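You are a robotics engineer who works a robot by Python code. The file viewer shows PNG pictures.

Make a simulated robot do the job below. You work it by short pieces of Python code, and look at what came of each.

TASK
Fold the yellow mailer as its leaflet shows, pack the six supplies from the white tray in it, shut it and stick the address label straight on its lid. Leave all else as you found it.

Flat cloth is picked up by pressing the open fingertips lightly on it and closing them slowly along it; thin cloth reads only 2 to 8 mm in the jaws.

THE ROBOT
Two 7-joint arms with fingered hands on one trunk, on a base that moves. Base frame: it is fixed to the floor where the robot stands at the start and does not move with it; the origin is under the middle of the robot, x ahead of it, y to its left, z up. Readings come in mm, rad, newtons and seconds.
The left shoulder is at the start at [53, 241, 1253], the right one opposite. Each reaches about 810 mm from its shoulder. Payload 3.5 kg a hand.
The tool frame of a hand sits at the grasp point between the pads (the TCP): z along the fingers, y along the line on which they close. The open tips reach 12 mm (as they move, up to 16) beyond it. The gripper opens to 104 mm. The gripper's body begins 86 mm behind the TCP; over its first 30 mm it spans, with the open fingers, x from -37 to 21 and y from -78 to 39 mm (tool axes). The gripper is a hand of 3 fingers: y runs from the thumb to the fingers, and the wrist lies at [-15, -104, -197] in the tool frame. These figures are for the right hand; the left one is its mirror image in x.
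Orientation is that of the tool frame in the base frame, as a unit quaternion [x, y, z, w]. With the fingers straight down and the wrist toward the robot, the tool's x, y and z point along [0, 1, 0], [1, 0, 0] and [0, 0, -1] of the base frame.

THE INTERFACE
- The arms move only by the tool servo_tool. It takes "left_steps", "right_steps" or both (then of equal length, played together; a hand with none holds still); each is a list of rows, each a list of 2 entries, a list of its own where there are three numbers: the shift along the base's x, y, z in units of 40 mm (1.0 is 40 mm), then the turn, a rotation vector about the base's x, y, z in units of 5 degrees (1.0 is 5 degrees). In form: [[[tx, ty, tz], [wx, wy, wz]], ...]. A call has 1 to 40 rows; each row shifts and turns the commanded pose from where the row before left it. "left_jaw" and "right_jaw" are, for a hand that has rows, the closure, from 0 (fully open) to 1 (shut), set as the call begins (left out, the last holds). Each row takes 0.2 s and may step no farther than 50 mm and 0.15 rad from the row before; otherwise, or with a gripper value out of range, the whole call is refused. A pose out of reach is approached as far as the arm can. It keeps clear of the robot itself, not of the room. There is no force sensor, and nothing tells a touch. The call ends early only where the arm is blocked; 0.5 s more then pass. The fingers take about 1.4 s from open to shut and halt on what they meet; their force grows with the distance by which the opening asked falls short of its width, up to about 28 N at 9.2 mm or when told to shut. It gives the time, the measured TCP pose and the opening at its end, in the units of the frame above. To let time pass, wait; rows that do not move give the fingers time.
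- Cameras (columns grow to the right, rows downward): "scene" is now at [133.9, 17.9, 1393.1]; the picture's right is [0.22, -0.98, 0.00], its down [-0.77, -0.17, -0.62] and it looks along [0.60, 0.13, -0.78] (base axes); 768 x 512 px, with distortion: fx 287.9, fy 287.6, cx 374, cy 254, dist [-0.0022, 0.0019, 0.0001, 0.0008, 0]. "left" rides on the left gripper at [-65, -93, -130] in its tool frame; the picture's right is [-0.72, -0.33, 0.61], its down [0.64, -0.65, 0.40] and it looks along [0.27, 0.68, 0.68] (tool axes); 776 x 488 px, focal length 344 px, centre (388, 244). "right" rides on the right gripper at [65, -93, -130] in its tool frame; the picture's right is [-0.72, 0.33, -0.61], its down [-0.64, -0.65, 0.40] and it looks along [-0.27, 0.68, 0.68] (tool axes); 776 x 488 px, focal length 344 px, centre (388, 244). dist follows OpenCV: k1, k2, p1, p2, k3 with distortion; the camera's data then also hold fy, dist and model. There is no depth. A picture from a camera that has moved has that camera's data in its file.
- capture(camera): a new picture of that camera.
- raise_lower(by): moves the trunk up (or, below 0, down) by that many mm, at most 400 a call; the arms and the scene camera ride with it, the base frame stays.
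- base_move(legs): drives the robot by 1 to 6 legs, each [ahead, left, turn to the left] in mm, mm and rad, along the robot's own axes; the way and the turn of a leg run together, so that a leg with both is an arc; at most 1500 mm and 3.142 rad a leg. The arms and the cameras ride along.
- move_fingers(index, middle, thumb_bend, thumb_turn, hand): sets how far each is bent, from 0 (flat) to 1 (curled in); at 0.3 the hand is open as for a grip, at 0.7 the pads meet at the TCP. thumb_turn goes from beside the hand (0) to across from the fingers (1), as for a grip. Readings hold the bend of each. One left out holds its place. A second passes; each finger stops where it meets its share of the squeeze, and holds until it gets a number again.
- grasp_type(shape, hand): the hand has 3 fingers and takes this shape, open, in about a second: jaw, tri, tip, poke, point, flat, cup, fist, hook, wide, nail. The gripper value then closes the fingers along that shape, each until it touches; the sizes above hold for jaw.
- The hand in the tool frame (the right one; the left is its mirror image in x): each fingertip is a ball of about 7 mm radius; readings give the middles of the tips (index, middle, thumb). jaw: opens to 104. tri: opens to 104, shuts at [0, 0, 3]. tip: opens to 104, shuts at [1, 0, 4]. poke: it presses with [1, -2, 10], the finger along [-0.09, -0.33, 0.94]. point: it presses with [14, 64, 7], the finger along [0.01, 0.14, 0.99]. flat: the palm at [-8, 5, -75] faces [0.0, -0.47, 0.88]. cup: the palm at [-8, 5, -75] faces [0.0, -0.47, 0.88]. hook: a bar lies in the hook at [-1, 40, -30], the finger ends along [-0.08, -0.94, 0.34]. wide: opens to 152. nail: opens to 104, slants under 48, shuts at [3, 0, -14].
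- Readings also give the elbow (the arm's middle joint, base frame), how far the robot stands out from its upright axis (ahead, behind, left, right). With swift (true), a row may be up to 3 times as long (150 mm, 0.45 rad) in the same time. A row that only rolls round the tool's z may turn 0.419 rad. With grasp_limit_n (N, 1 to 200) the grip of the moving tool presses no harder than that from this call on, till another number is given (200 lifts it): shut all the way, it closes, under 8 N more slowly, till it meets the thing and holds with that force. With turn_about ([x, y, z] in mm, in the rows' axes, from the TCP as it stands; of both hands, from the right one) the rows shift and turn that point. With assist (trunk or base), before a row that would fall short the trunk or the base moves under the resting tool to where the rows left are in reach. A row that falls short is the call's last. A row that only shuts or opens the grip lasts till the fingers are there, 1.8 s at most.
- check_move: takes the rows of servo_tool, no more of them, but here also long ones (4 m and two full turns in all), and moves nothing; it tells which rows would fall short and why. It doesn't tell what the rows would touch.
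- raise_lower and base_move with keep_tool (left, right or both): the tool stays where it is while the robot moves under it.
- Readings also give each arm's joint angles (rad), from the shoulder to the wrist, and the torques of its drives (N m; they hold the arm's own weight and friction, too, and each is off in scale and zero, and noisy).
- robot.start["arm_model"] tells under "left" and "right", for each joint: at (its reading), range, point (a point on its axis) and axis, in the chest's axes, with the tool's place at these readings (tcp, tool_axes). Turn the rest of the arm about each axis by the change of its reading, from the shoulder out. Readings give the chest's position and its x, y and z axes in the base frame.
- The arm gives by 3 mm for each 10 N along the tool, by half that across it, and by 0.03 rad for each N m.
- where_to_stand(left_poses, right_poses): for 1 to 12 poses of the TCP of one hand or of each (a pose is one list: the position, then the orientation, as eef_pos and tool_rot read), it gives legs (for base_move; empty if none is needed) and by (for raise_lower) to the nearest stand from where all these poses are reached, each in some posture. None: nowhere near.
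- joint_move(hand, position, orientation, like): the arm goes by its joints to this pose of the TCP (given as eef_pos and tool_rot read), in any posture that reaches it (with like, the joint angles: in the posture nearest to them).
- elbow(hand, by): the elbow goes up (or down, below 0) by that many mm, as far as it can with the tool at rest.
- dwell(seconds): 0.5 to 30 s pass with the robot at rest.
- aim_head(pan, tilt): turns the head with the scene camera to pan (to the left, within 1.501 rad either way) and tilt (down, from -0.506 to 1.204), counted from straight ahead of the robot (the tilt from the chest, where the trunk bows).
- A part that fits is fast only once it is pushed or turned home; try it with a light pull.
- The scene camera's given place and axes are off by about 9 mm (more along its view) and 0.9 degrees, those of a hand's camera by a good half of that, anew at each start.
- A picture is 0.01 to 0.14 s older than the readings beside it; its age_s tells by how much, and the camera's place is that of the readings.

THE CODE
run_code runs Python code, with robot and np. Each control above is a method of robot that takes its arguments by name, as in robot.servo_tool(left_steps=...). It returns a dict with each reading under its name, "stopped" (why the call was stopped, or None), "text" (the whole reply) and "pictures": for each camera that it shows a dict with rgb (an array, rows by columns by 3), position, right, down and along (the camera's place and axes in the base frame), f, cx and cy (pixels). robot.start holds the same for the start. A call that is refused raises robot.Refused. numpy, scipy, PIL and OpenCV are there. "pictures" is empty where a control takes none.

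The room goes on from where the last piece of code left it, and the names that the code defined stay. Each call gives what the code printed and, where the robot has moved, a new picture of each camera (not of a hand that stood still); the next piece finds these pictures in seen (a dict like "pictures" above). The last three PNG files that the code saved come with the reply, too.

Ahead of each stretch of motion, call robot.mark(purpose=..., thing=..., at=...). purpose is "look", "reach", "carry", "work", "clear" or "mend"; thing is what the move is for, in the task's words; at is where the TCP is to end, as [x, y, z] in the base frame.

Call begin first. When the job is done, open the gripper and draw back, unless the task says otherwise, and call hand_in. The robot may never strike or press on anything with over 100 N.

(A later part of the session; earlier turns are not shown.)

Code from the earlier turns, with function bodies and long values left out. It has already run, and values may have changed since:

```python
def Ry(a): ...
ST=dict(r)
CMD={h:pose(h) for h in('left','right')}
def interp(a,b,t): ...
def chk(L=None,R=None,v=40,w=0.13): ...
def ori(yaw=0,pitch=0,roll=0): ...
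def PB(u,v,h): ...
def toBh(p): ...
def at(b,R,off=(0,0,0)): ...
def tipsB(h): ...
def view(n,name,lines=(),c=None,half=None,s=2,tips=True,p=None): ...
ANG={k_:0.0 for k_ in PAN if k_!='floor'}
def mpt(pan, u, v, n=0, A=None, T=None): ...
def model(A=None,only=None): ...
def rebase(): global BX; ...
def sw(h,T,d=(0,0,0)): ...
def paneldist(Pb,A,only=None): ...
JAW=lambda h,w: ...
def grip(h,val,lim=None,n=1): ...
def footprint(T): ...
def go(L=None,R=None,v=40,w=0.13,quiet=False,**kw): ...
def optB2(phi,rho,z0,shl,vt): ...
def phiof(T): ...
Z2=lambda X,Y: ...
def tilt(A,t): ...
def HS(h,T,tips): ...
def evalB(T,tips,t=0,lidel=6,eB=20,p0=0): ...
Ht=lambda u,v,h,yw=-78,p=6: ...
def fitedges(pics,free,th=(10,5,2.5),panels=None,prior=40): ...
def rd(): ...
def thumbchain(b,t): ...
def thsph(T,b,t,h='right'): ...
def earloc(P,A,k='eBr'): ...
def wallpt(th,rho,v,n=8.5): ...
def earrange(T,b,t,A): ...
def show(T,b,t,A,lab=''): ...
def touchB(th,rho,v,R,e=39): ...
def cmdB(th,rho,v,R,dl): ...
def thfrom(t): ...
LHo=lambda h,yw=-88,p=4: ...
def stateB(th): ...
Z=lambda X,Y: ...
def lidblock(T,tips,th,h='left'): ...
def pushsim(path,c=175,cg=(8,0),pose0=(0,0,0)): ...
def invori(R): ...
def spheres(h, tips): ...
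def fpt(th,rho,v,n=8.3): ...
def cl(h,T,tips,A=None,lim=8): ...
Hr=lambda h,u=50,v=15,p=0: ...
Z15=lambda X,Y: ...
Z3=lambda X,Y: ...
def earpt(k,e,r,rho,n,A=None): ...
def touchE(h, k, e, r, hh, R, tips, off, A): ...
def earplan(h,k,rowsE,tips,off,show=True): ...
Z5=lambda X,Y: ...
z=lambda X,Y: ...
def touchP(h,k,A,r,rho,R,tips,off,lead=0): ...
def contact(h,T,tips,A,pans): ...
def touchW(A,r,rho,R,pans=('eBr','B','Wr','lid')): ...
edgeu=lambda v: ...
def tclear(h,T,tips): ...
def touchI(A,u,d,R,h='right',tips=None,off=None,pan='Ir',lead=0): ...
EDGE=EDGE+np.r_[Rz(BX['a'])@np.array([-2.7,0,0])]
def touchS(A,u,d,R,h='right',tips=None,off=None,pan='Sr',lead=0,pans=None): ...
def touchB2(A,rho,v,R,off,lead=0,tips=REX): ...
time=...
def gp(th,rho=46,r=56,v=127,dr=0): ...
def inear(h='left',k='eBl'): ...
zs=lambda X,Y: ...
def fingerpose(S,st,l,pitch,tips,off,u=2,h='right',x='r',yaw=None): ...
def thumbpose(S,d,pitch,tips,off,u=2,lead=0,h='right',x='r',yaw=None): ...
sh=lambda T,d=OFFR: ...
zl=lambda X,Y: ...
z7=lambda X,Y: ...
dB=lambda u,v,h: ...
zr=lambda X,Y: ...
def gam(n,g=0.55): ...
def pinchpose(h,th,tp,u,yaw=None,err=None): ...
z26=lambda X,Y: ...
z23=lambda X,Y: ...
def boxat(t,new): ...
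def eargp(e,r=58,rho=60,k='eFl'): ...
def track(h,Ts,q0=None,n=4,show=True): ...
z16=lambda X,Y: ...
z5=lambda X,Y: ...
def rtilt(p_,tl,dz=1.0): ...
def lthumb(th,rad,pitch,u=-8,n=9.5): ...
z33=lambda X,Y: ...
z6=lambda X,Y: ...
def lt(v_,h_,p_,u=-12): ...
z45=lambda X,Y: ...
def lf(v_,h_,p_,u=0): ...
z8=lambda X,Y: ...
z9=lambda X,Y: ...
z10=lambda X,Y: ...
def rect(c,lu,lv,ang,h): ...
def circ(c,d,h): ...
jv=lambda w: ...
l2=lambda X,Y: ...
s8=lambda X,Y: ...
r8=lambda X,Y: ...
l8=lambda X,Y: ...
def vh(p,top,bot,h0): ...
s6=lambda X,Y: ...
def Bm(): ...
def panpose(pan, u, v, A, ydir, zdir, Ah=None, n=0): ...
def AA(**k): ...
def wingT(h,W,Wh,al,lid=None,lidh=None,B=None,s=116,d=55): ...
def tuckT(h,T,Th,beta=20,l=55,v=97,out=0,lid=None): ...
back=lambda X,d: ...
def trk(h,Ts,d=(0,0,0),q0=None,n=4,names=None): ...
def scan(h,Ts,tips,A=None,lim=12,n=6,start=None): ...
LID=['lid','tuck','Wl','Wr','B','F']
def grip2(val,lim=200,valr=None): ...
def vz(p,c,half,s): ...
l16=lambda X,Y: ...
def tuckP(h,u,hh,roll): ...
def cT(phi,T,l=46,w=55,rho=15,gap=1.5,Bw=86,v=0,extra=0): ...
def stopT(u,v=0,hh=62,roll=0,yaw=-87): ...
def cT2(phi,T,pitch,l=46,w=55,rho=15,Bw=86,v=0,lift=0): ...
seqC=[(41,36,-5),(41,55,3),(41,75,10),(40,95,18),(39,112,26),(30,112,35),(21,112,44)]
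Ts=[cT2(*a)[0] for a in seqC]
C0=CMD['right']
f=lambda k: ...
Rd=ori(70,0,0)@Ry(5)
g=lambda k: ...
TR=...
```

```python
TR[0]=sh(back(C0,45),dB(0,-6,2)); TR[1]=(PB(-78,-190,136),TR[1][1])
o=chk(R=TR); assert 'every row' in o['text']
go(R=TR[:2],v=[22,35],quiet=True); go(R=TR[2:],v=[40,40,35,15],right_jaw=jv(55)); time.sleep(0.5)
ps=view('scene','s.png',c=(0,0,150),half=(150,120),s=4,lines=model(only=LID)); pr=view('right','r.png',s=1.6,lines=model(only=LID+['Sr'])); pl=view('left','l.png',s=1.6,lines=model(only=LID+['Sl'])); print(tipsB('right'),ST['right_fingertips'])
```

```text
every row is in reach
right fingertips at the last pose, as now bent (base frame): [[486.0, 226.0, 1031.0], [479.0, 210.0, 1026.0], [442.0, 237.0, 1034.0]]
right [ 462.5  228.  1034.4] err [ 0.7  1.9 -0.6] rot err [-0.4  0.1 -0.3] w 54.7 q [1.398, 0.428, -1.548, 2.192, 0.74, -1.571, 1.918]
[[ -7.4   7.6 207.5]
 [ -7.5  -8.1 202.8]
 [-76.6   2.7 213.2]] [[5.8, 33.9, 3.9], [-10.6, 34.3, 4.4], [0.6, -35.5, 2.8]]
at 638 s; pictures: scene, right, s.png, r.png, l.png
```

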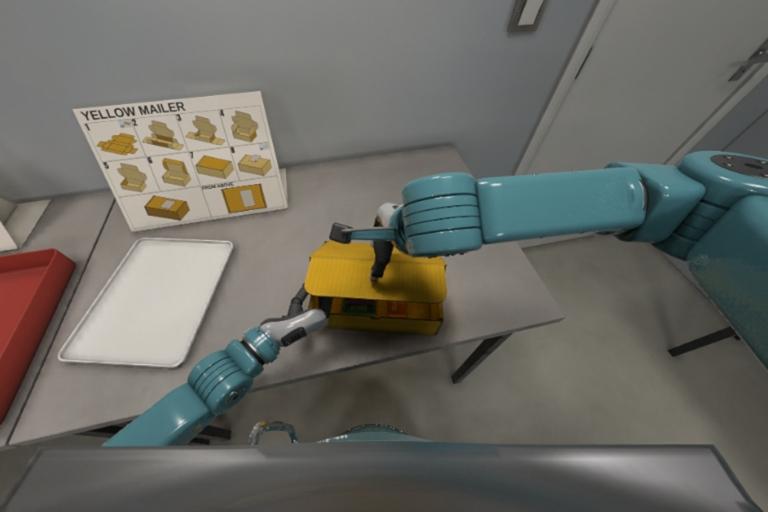

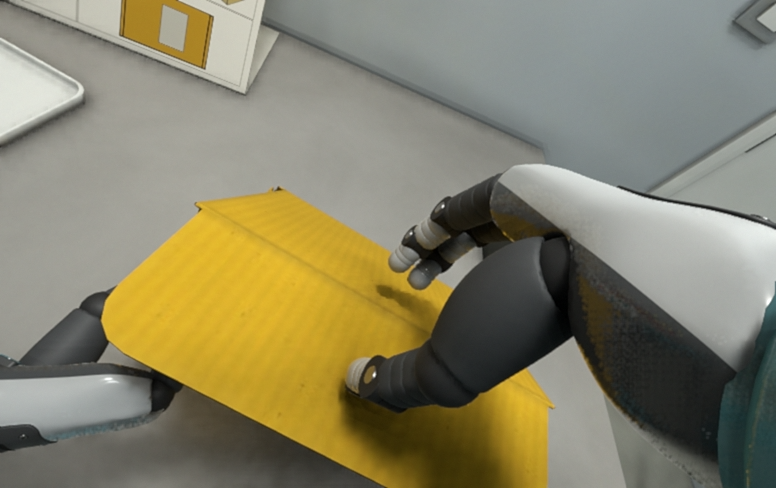

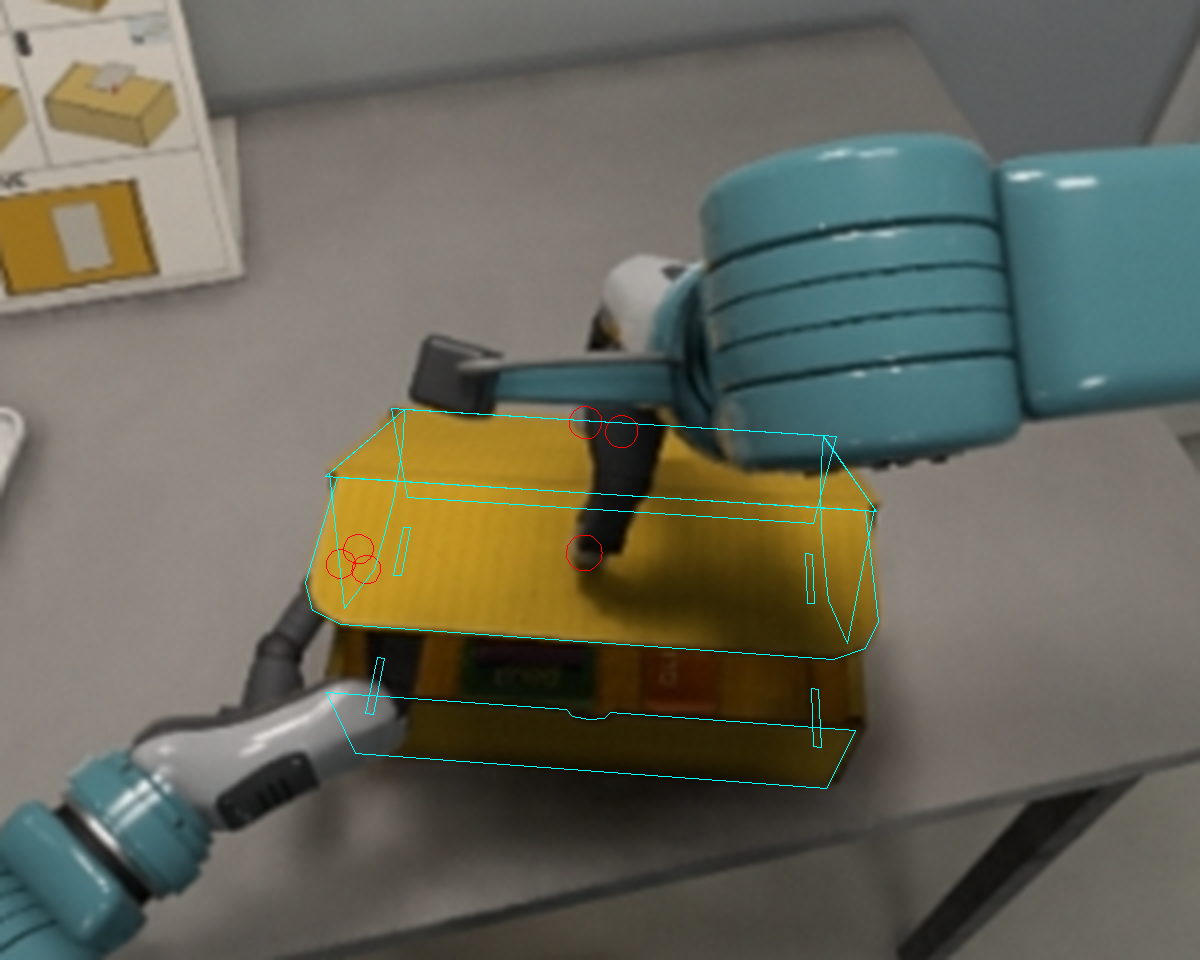

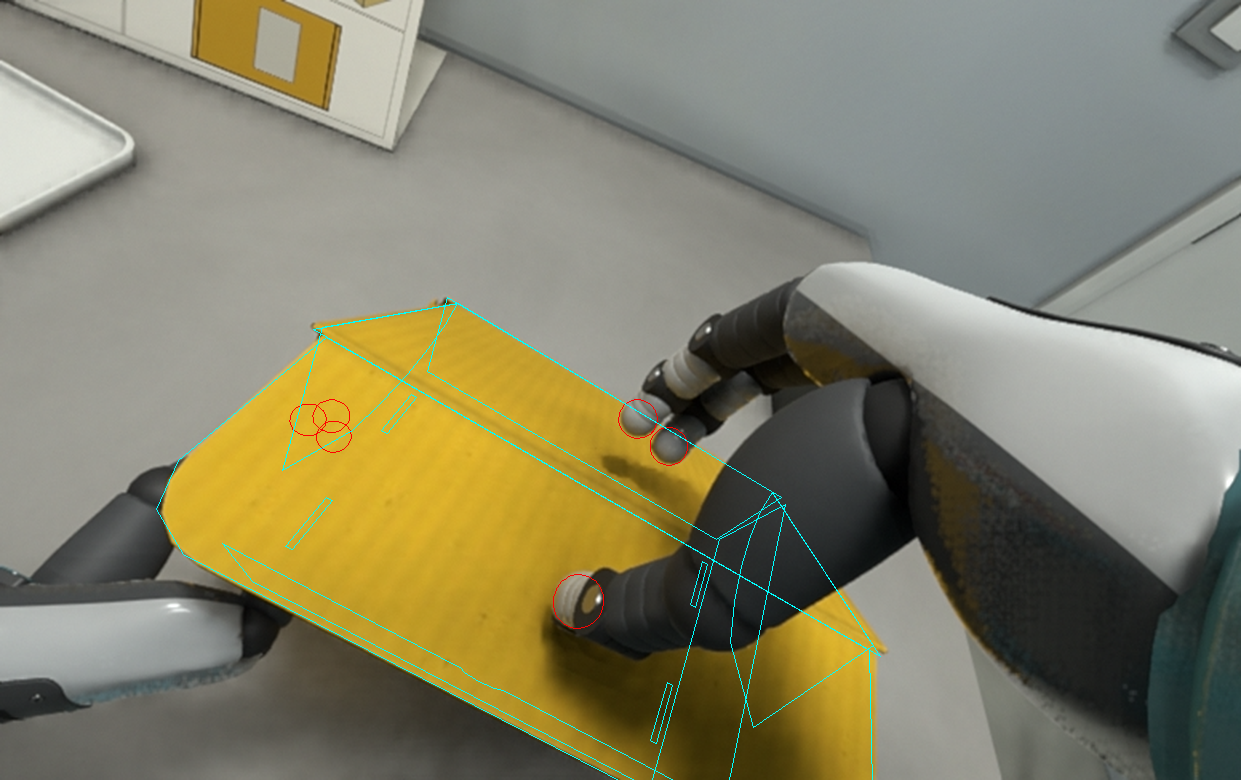

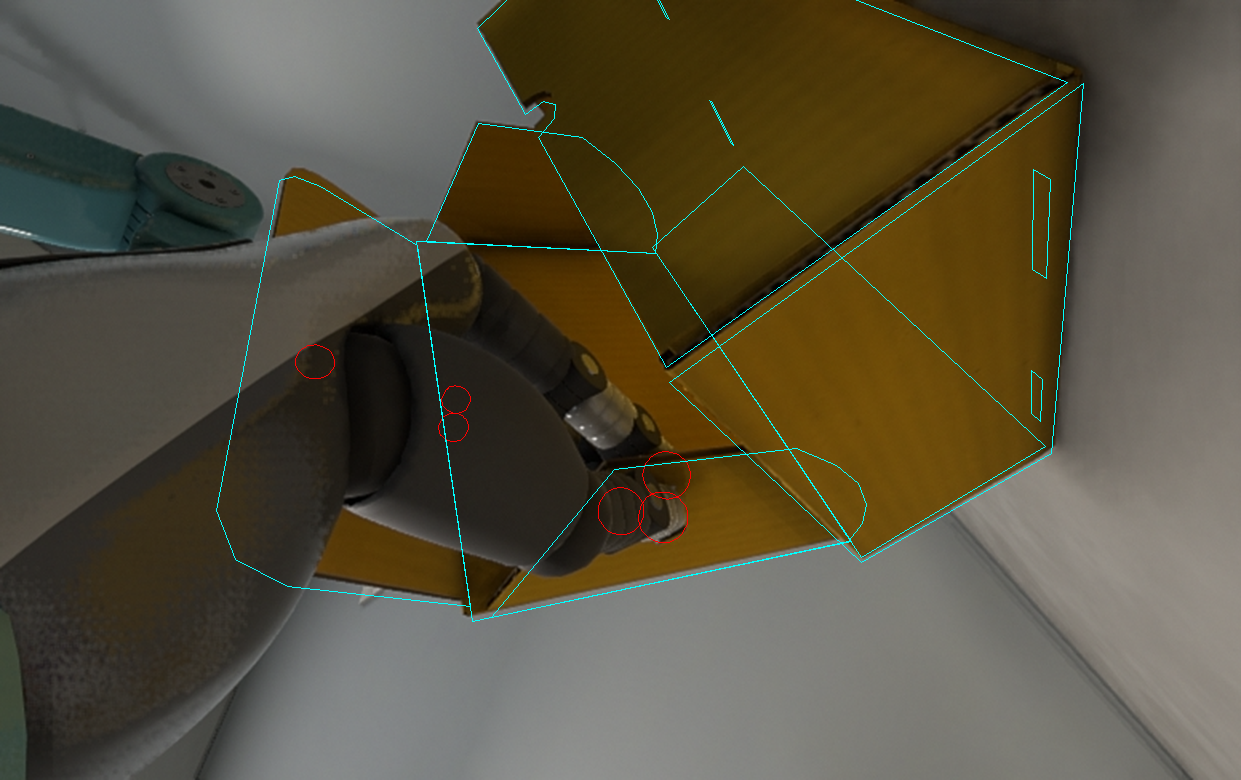

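```python
C1=CMD['left']; Rb=ori(-87,0,0); g=lambda k:interp(C1,(C1[0],Rb),k)[1]
for u in (101,103,105): print(u,sw('left',stopT(u,hh=68)),cl('left',stopT(u,hh=68),JAW('left',76),ANG,20))
N,Pb,r_=HS('left',stopT(103,hh=68),JAW('left',76)); D=paneldist(Pb,ANG,['B'])['B']-r_; print([(n,round(d,1)) for n,d in zip(N,D) if d<4])
TL=[sh(back(C1,45),dB(0,6,2)),(PB(-78,190,136),g(0.08)),(PB(30,205,150),g(0.7)),(PB(110,150,140),Rb),(PB(122,20,120),Rb),stopT(114,hh=68),stopT(103,hh=68)]
scan('left',TL,JAW('left',50),AA(lid=49,tuck=46)); print([sw('left',T)[0] for T in TL])
trk('left',TL,n=5)
T0=cT2(41,44,-1)[0]
o=chk(L=TL)
for T in TL: 
    N,Pb,r_=HS('left',T,JAW('left',76)); N2,Pb2,r2=HS('right',T0,JAW('right',55)); print(round((np.linalg.norm(Pb[:,None]-Pb2[None],axis=2)-r_[:,None]-r2[None]).min()),round((Pb[:,2]-r_).min()),round((Pb[:,0]+r_).max()),end=' | ')
```

```text
101 (567, array([111., 105., 265.])) {'B': ('idx2', -2.1), 'lid': ('idx2', -1.5)}
103 (569, array([113., 105., 265.])) {'B': ('idx2', -0.1), 'lid': ('idx2', 0.4)}
105 (571, array([115., 105., 265.])) {'B': ('idx2', 1.9), 'lid': ('idx2', 2.3)}
[(np.str_('idx2'), np.float64(3.0)), (np.str_('idx2'), np.float64(-0.1)), (np.str_('idx3'), np.float64(-0.1)), (np.str_('idx3'), np.float64(1.2)), (np.str_('idx3'), np.float64(2.5)), (np.str_('th2'), np.float64(0.4)), (np.str_('th3'), np.float64(1.4)), (np.str_('th3'), np.float64(1.6)), (np.str_('th3'), np.float64(3.0))]
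   left 0 [-80. 122. 124.] {}
   left 1 [-78. 190. 136.] {}
   left 2 [ 30. 205. 150.] {}
   left 3 [110. 150. 140.] {}
   left 4 [122.  20. 120.] {}
   left 5 [114.   0.  68.] {'B': ('idx2', 10.5), 'lid': ('idx2', 10.8)}
   left 6 [103.   0.  68.] {'B': ('idx2', -0.5), 'lid': ('th2', 0.4)}
[339, 317, 395, 544, 567, 579, 569]
   0 [-80. 122. 124.] [ 0.13  0.93 -1.17  2.1  -1.63 -0.55  0.63] e 0.0 m 0.41 sw (339, array([-278.,  220.,  152.])) elb [-404.  445.  265.]
   1 [-78. 190. 136.] [ 0.15  1.19 -1.12  2.19 -1.59 -0.5   0.85] e 0.0 m 0.32 sw (317, array([-272.,  288.,  187.])) elb [-407.  488.  329.]
   2 [ 30. 205. 150.] [ 1.06  1.01 -1.27  1.85  1.52 -0.73 -1.08] e 0.0 m 0.66 sw (395, array([-47., 307., 333.])) elb [-271.  471.  372.]
   3 [110. 150. 140.] [ 1.19  0.38 -1.04  0.93  1.64 -1.33 -1.24] e 0.0 m 0.67 sw (544, array([120., 255., 337.])) elb [-150.  328.  351.]
   4 [122.  20. 120.] [ 1.22  0.03 -1.07  0.65  1.54 -1.22 -1.19] e 0.0 m 0.43 sw (567, array([132., 125., 317.])) elb [-127.  225.  353.]
   5 [114.   0.  68.] [ 1.17 -0.1  -1.03  0.41  1.5  -1.14 -1.35] e 0.0 m 0.3 sw (579, array([124., 105., 265.])) elb [-133.  184.  343.]
   6 [103.   0.  68.] [ 1.12 -0.01 -1.08  0.63  1.49 -1.13 -1.23] e 0.0 m 0.39 sw (569, array([113., 105., 265.])) elb [-139.  211.  327.]
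every row is in reach
left fingertips at the last pose, as now bent (base frame): [[588.0, 172.0, 886.0], [605.0, 165.0, 887.0], [597.0, 180.0, 887.0]]
73 48 -66 | 122 80 -63 | 126 137 51 | 129 129 165 | 82 109 177 | 73 57 169 | 69 57 158 |
at 638 s; pictures: scene
```

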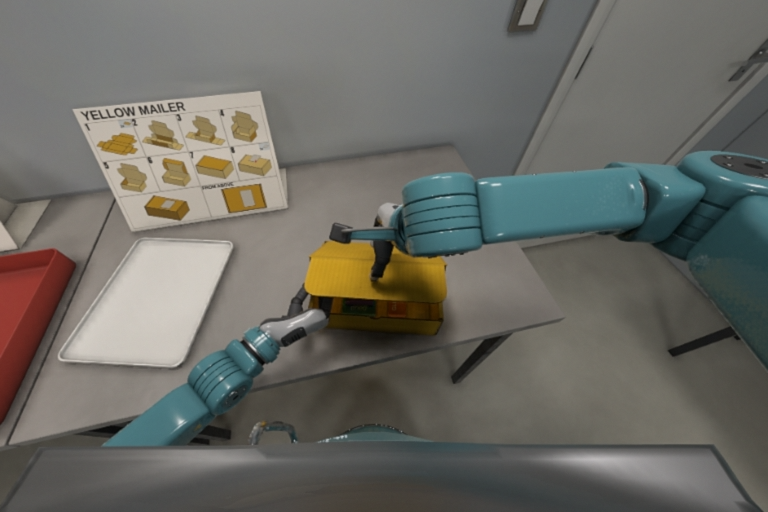

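```python
robot.mark(purpose='work',thing='tuck flap, holding the lid down',at=[float(x) for x in T0[0]])
go(R=[cT2(41,36,-4)[0],T0],v=7)
robot.mark(purpose='reach',thing='back wall of the mailer, to steady it',at=[float(x) for x in PB(105,0,68)])
grip('left',jv(30),200); time.sleep(0.6)
A1=AA(lid=51,tuck=47)
ps=view('scene','s.png',c=(0,0,150),half=(150,120),s=4,lines=model(A1,only=LID)); pr=view('right','r.png',s=1.6,lines=model(A1,only=LID+['Sr'])); pl=view('left','l.png',s=1.6,lines=model(A1,only=LID+['Sl']))
```

```text
right [ 460.1  228.2 1021.8] err [0.4 1.2 0.7] rot err [ 0.2  0.2 -0.2] w 54.7 q [1.365, 0.424, -1.6, 2.222, 0.613, -1.583, 1.957]
left width 31.9 [0.58, 0.59, 0.57, 1.0] None
at 641 s; pictures: scene, right, left, s.png, r.png, l.png
```

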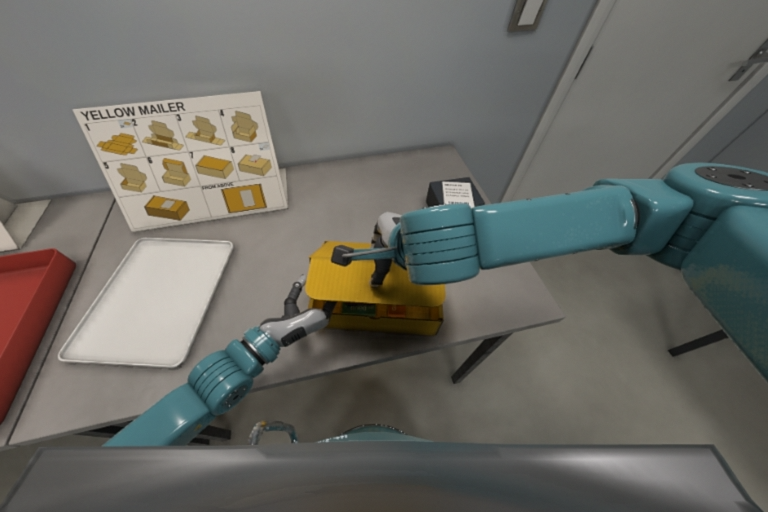

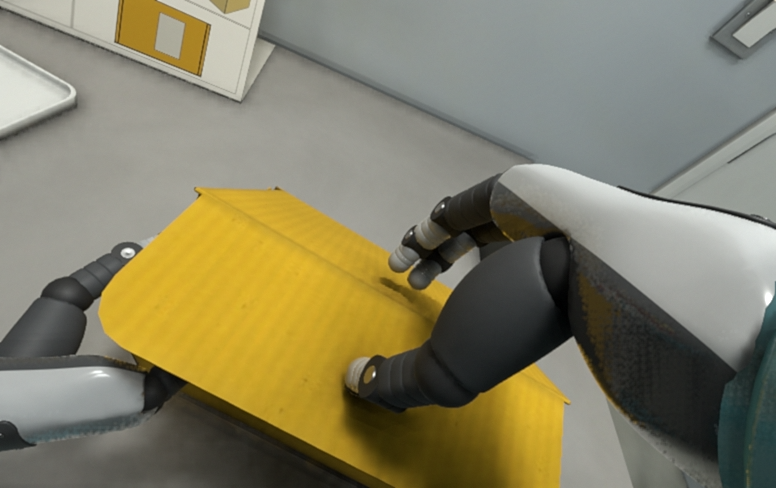

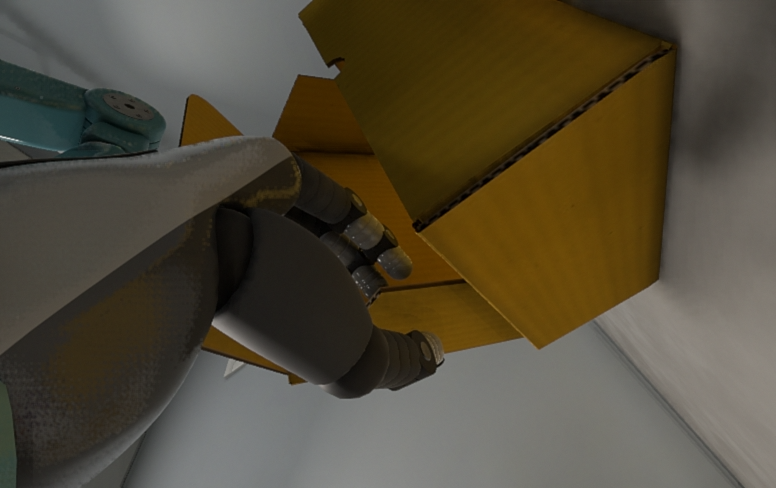

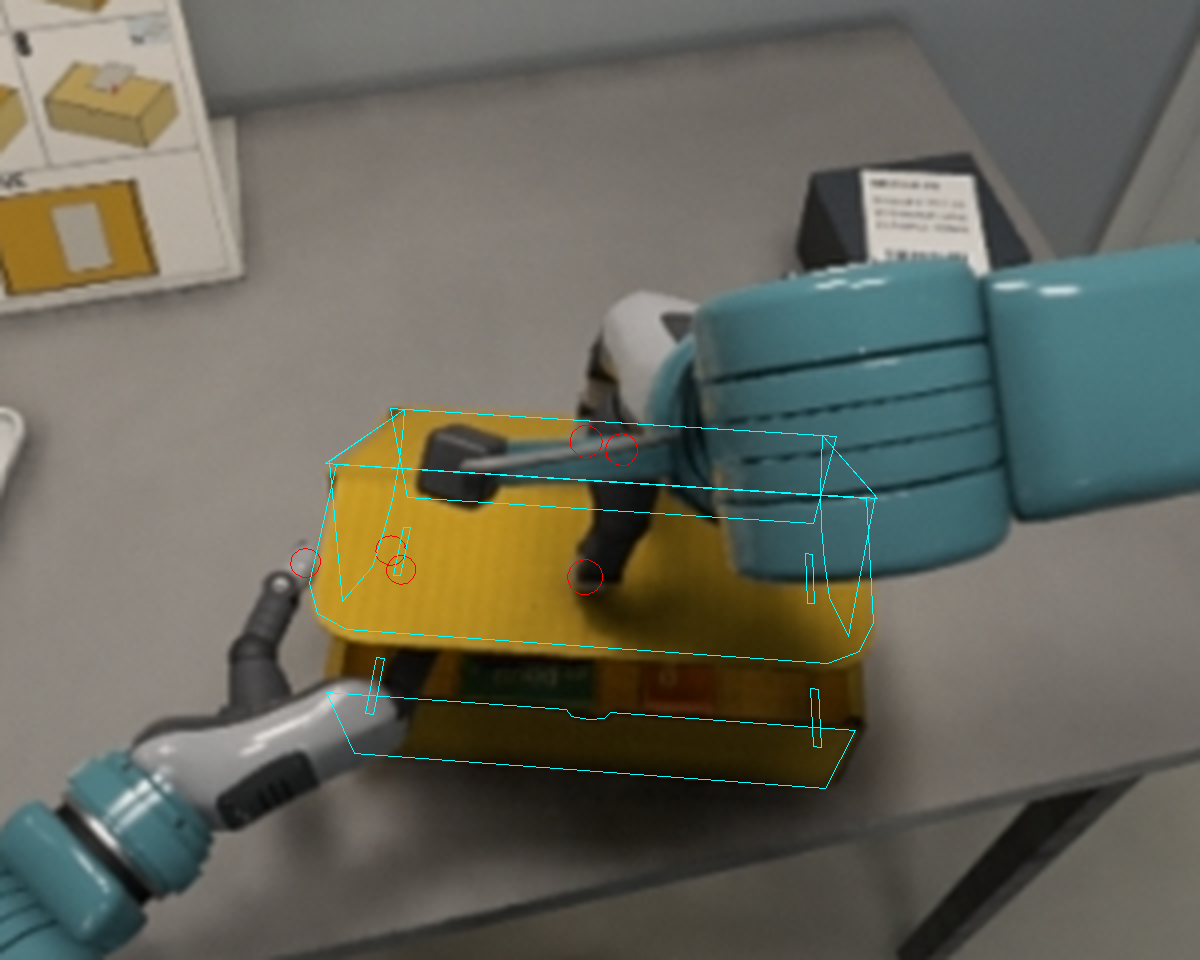

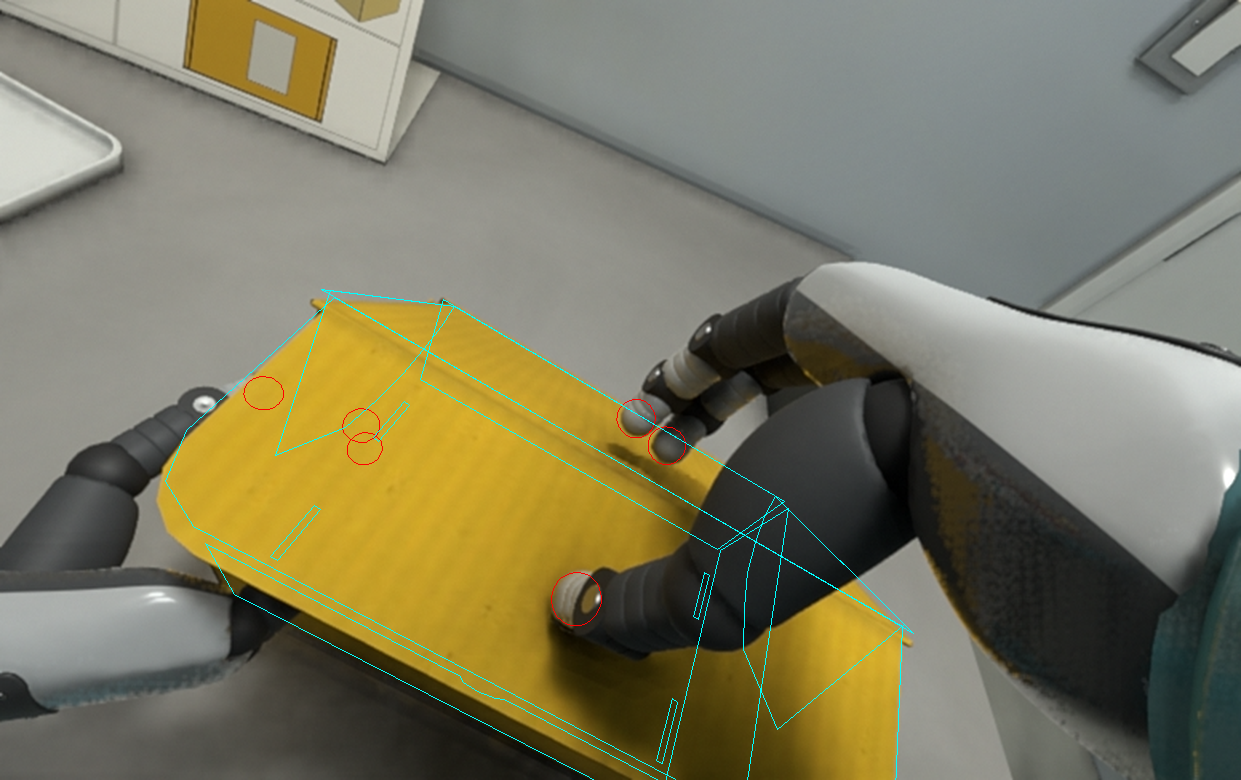

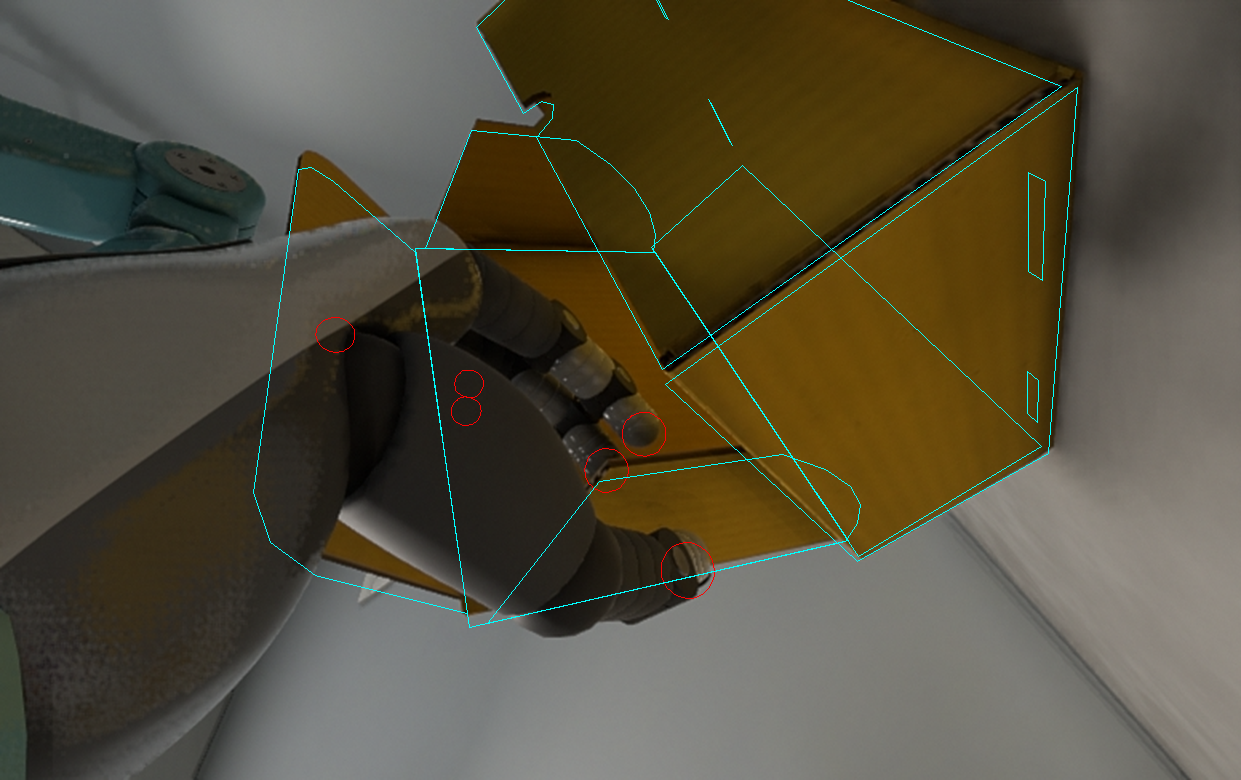

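```python
Rb=ori(-87,0,5); g=lambda k:interp(C1,(C1[0],Rb),k)[1]
TL=[sh(back(C1,45),dB(0,6,2)),(PB(-78,190,136),g(0.08)),(PB(30,205,150),g(0.7)),(PB(105,150,140),Rb),(PB(120,20,118),Rb),stopT(113,hh=68,roll=5),stopT(104.5,hh=68,roll=5)]
scan('left',TL[3:],JAW('left',76),AA(lid=53,tuck=46),start=TL[2])
o=chk(L=TL); assert 'every row' in o['text']
go(L=TL[:2],v=[22,35],quiet=True); go(L=TL[2:],v=[40,40,35,18,5],left_jaw=jv(76)); time.sleep(0.6)
A1=AA(lid=53,tuck=45)
ps=view('scene','s.png',c=(0,0,150),half=(150,120),s=4,lines=model(A1,only=LID)); pr=view('right','r.png',s=1.6,lines=model(A1,only=LID+['Sr'])); pl=view('left','l.png',s=1.6,lines=model(A1,only=LID+['Sl'])); print(tipsB('left'))
```

```text
left 0 [105. 150. 140.] {}
   left 1 [120.  20. 118.] {}
   left 2 [113.   0.  68.] {'B': ('th2', 8.2), 'lid': ('th2', 8.2)}
   left 3 [104.  -0.  68.] {'B': ('th2', 0.1), 'lid': ('th2', 0.1)}
every row is in reach
left fingertips at the last pose, as now bent (base frame): [[584.0, 153.0, 885.0], [600.0, 149.0, 887.0], [604.0, 194.0, 886.0]]
left [597.  172.7 890.2] err [0.4 1.3 0.5] rot err [-0.2  0.   0.1] w 74.2 q [0.984, 0.016, -0.84, 0.826, -1.951, 1.164, 1.955]
[[102.8 -43.9  64.5]
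 [118.7 -42.8  65.6]
 [102.6  47.6  64.6]]
at 647 s; pictures: scene, left, s.png, r.png, l.png
```

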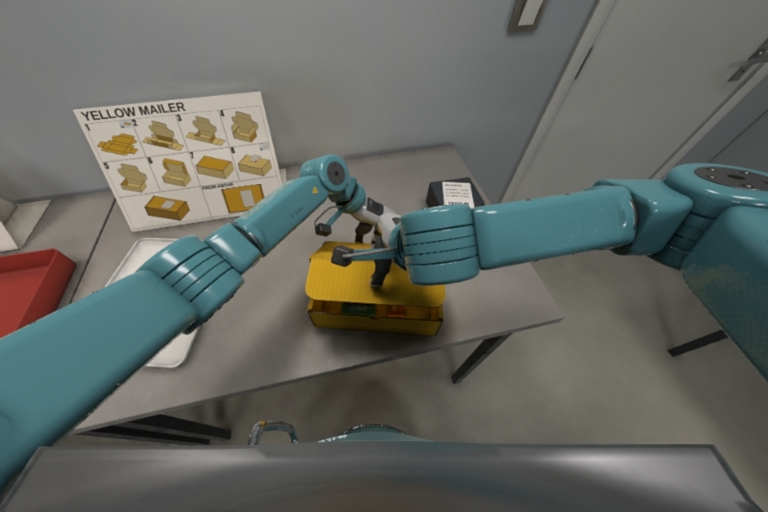

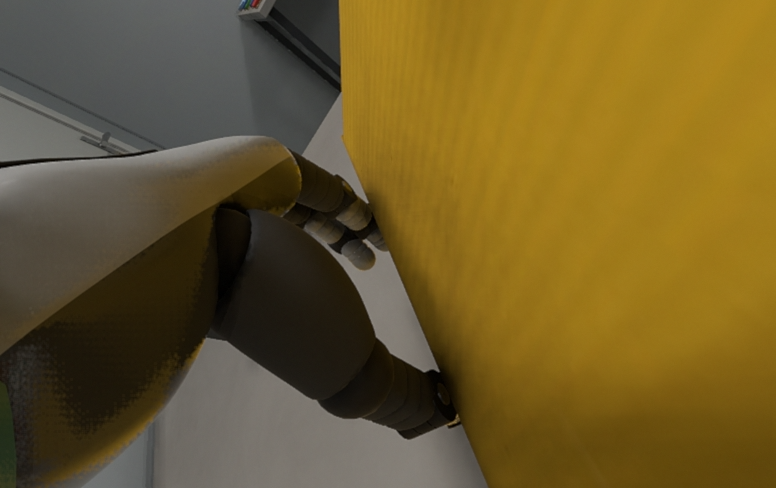

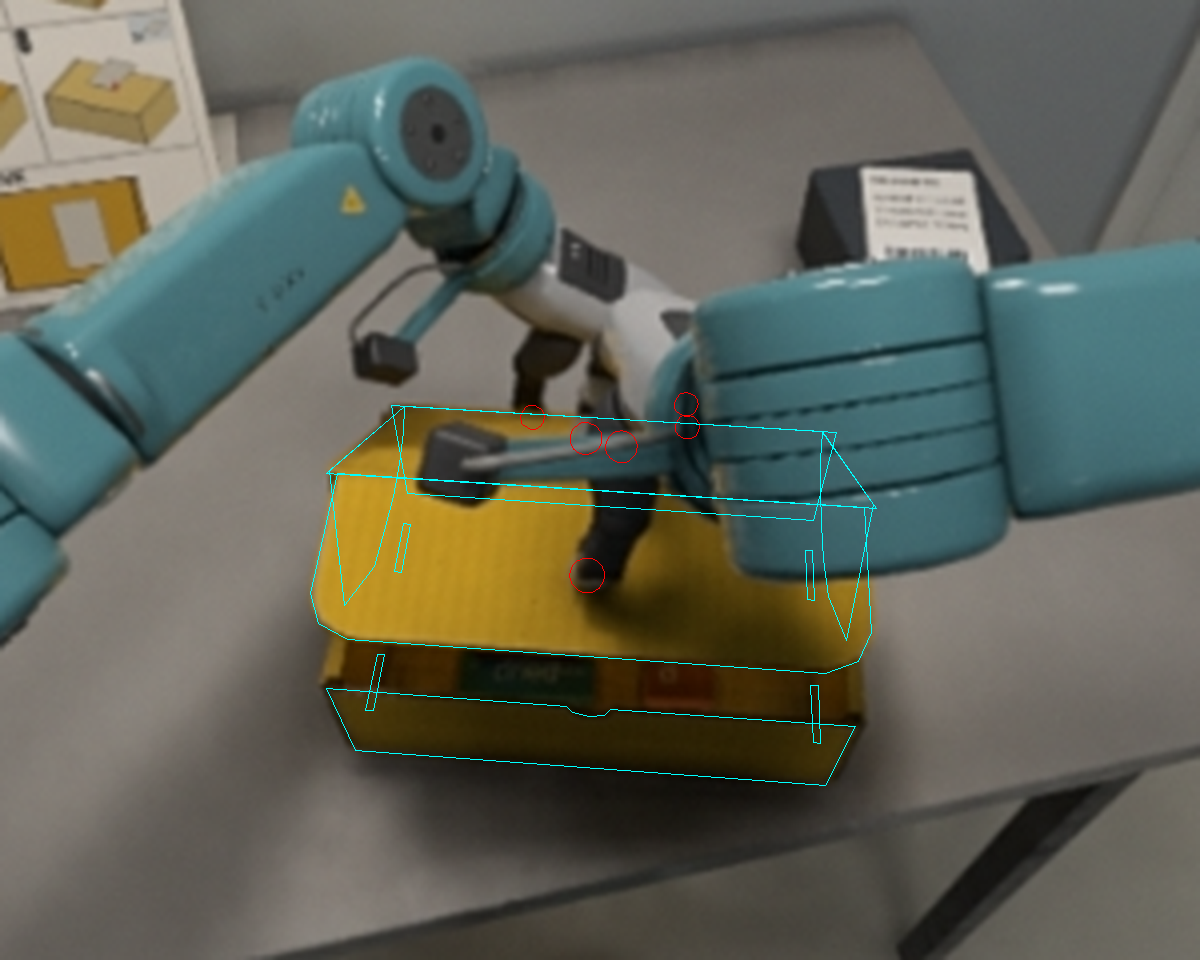

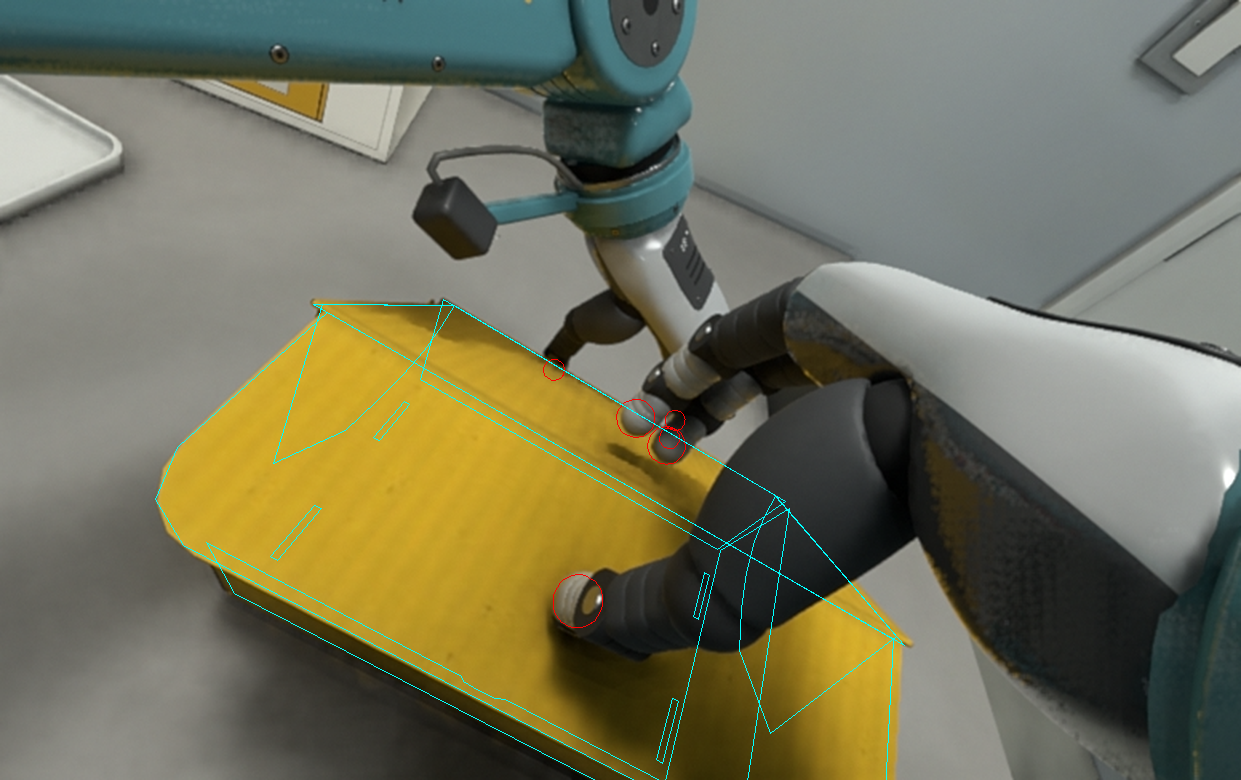

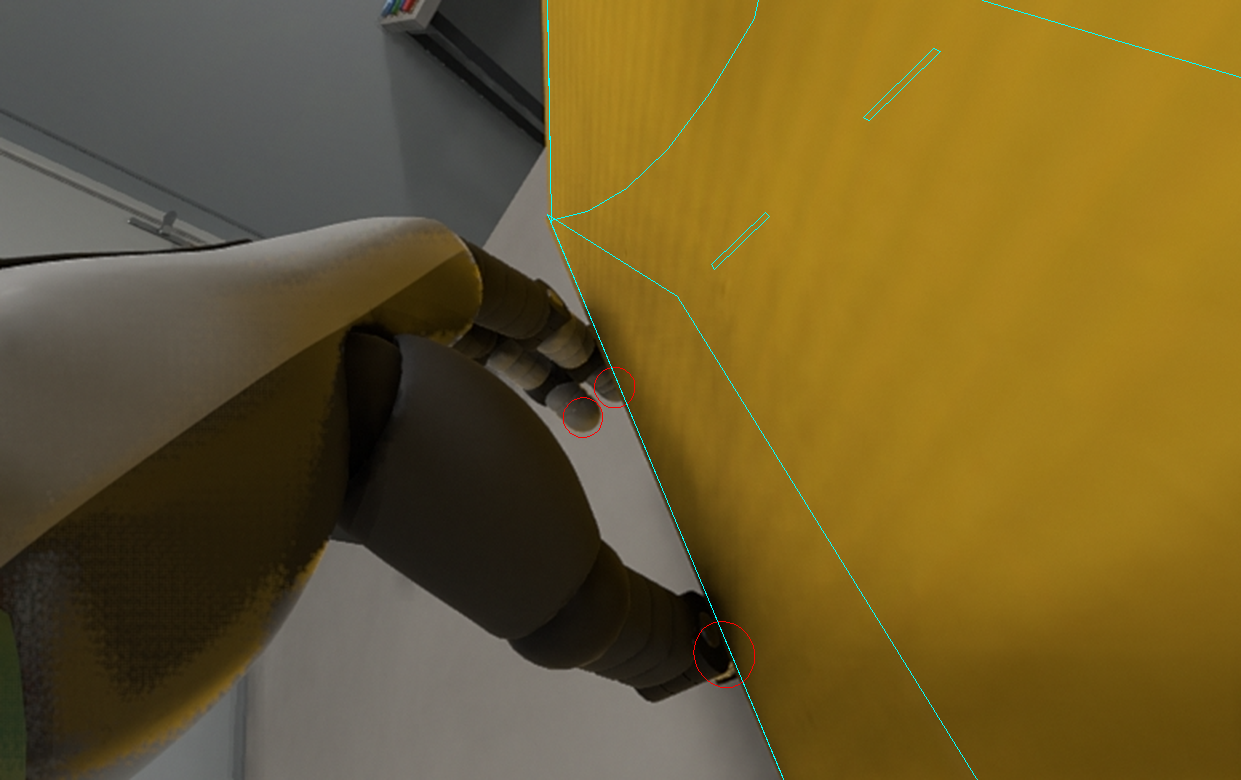

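```python
robot.mark(purpose='work',thing='tuck flap, folded and put inside the front wall',at=[float(x) for x in cT2(21,110,44,l=41)[0][0]])
seq=[(41,56,3,45),(41,68,7,44),(40.5,80,11,43),(40,92,17,42),(39,102,22,41.5),(38,110,26,41)]
Ts=[cT2(a,b,c,l=d)[0] for a,b,c,d in seq]
for (a,b,c,d),T in zip(seq,Ts): print(cl('right',T,JAW('right',55),cT2(a,b,c,l=d)[1],12))
o=chk(R=Ts+[cT2(30,110,35,l=41)[0],cT2(21,110,44,l=41)[0]]); assert 'every row' in o['text']
go(R=Ts[:4],v=4,w=0.06); time.sleep(0.6)
A1=cT2(40,92,17)[1]
ps=view('scene','s.png',c=(0,0,150),half=(150,120),s=4,lines=model(A1,only=LID)); pr=view('right','r.png',s=1.6,lines=model(A1,only=LID+['Sr','Sl'])); pl=view('left','l.png',s=1,lines=model(A1,only=LID+['Sl'])); print(tipsB('right'))
```

```text
{'lid': ('mid3', 5.7), 'tuck': ('th3', 0.0)}
{'lid': ('mid3', 4.2), 'tuck': ('th3', -0.0)}
{'lid': ('mid3', 3.8), 'tuck': ('th3', 0.0)}
{'lid': ('mid3', 6.5), 'tuck': ('th3', -0.0)}
{'lid': ('mid3', 9.1), 'tuck': ('th3', 0.0)}
{'lid': ('mid3', 11.8), 'tuck': ('th3', -0.0)}
every row is in reach
right fingertips at the last pose, as now bent (base frame): [[483.0, 226.0, 972.0], [479.0, 210.0, 969.0], [434.0, 240.0, 923.0]]
right [466.6 224.5 996.3] err [-1.5  1.   0.3] rot err [ 0.2  0.3 -0. ] w 54.9 q [1.297, 0.375, -1.833, 2.248, 0.127, -1.681, 2.059]
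[[ -2.7   6.1 182.2]
 [ -1.   -9.6 177.7]
 [-69.4   1.8 161.6]]
at 649 s; pictures: scene, right, s.png, r.png, l.png
```

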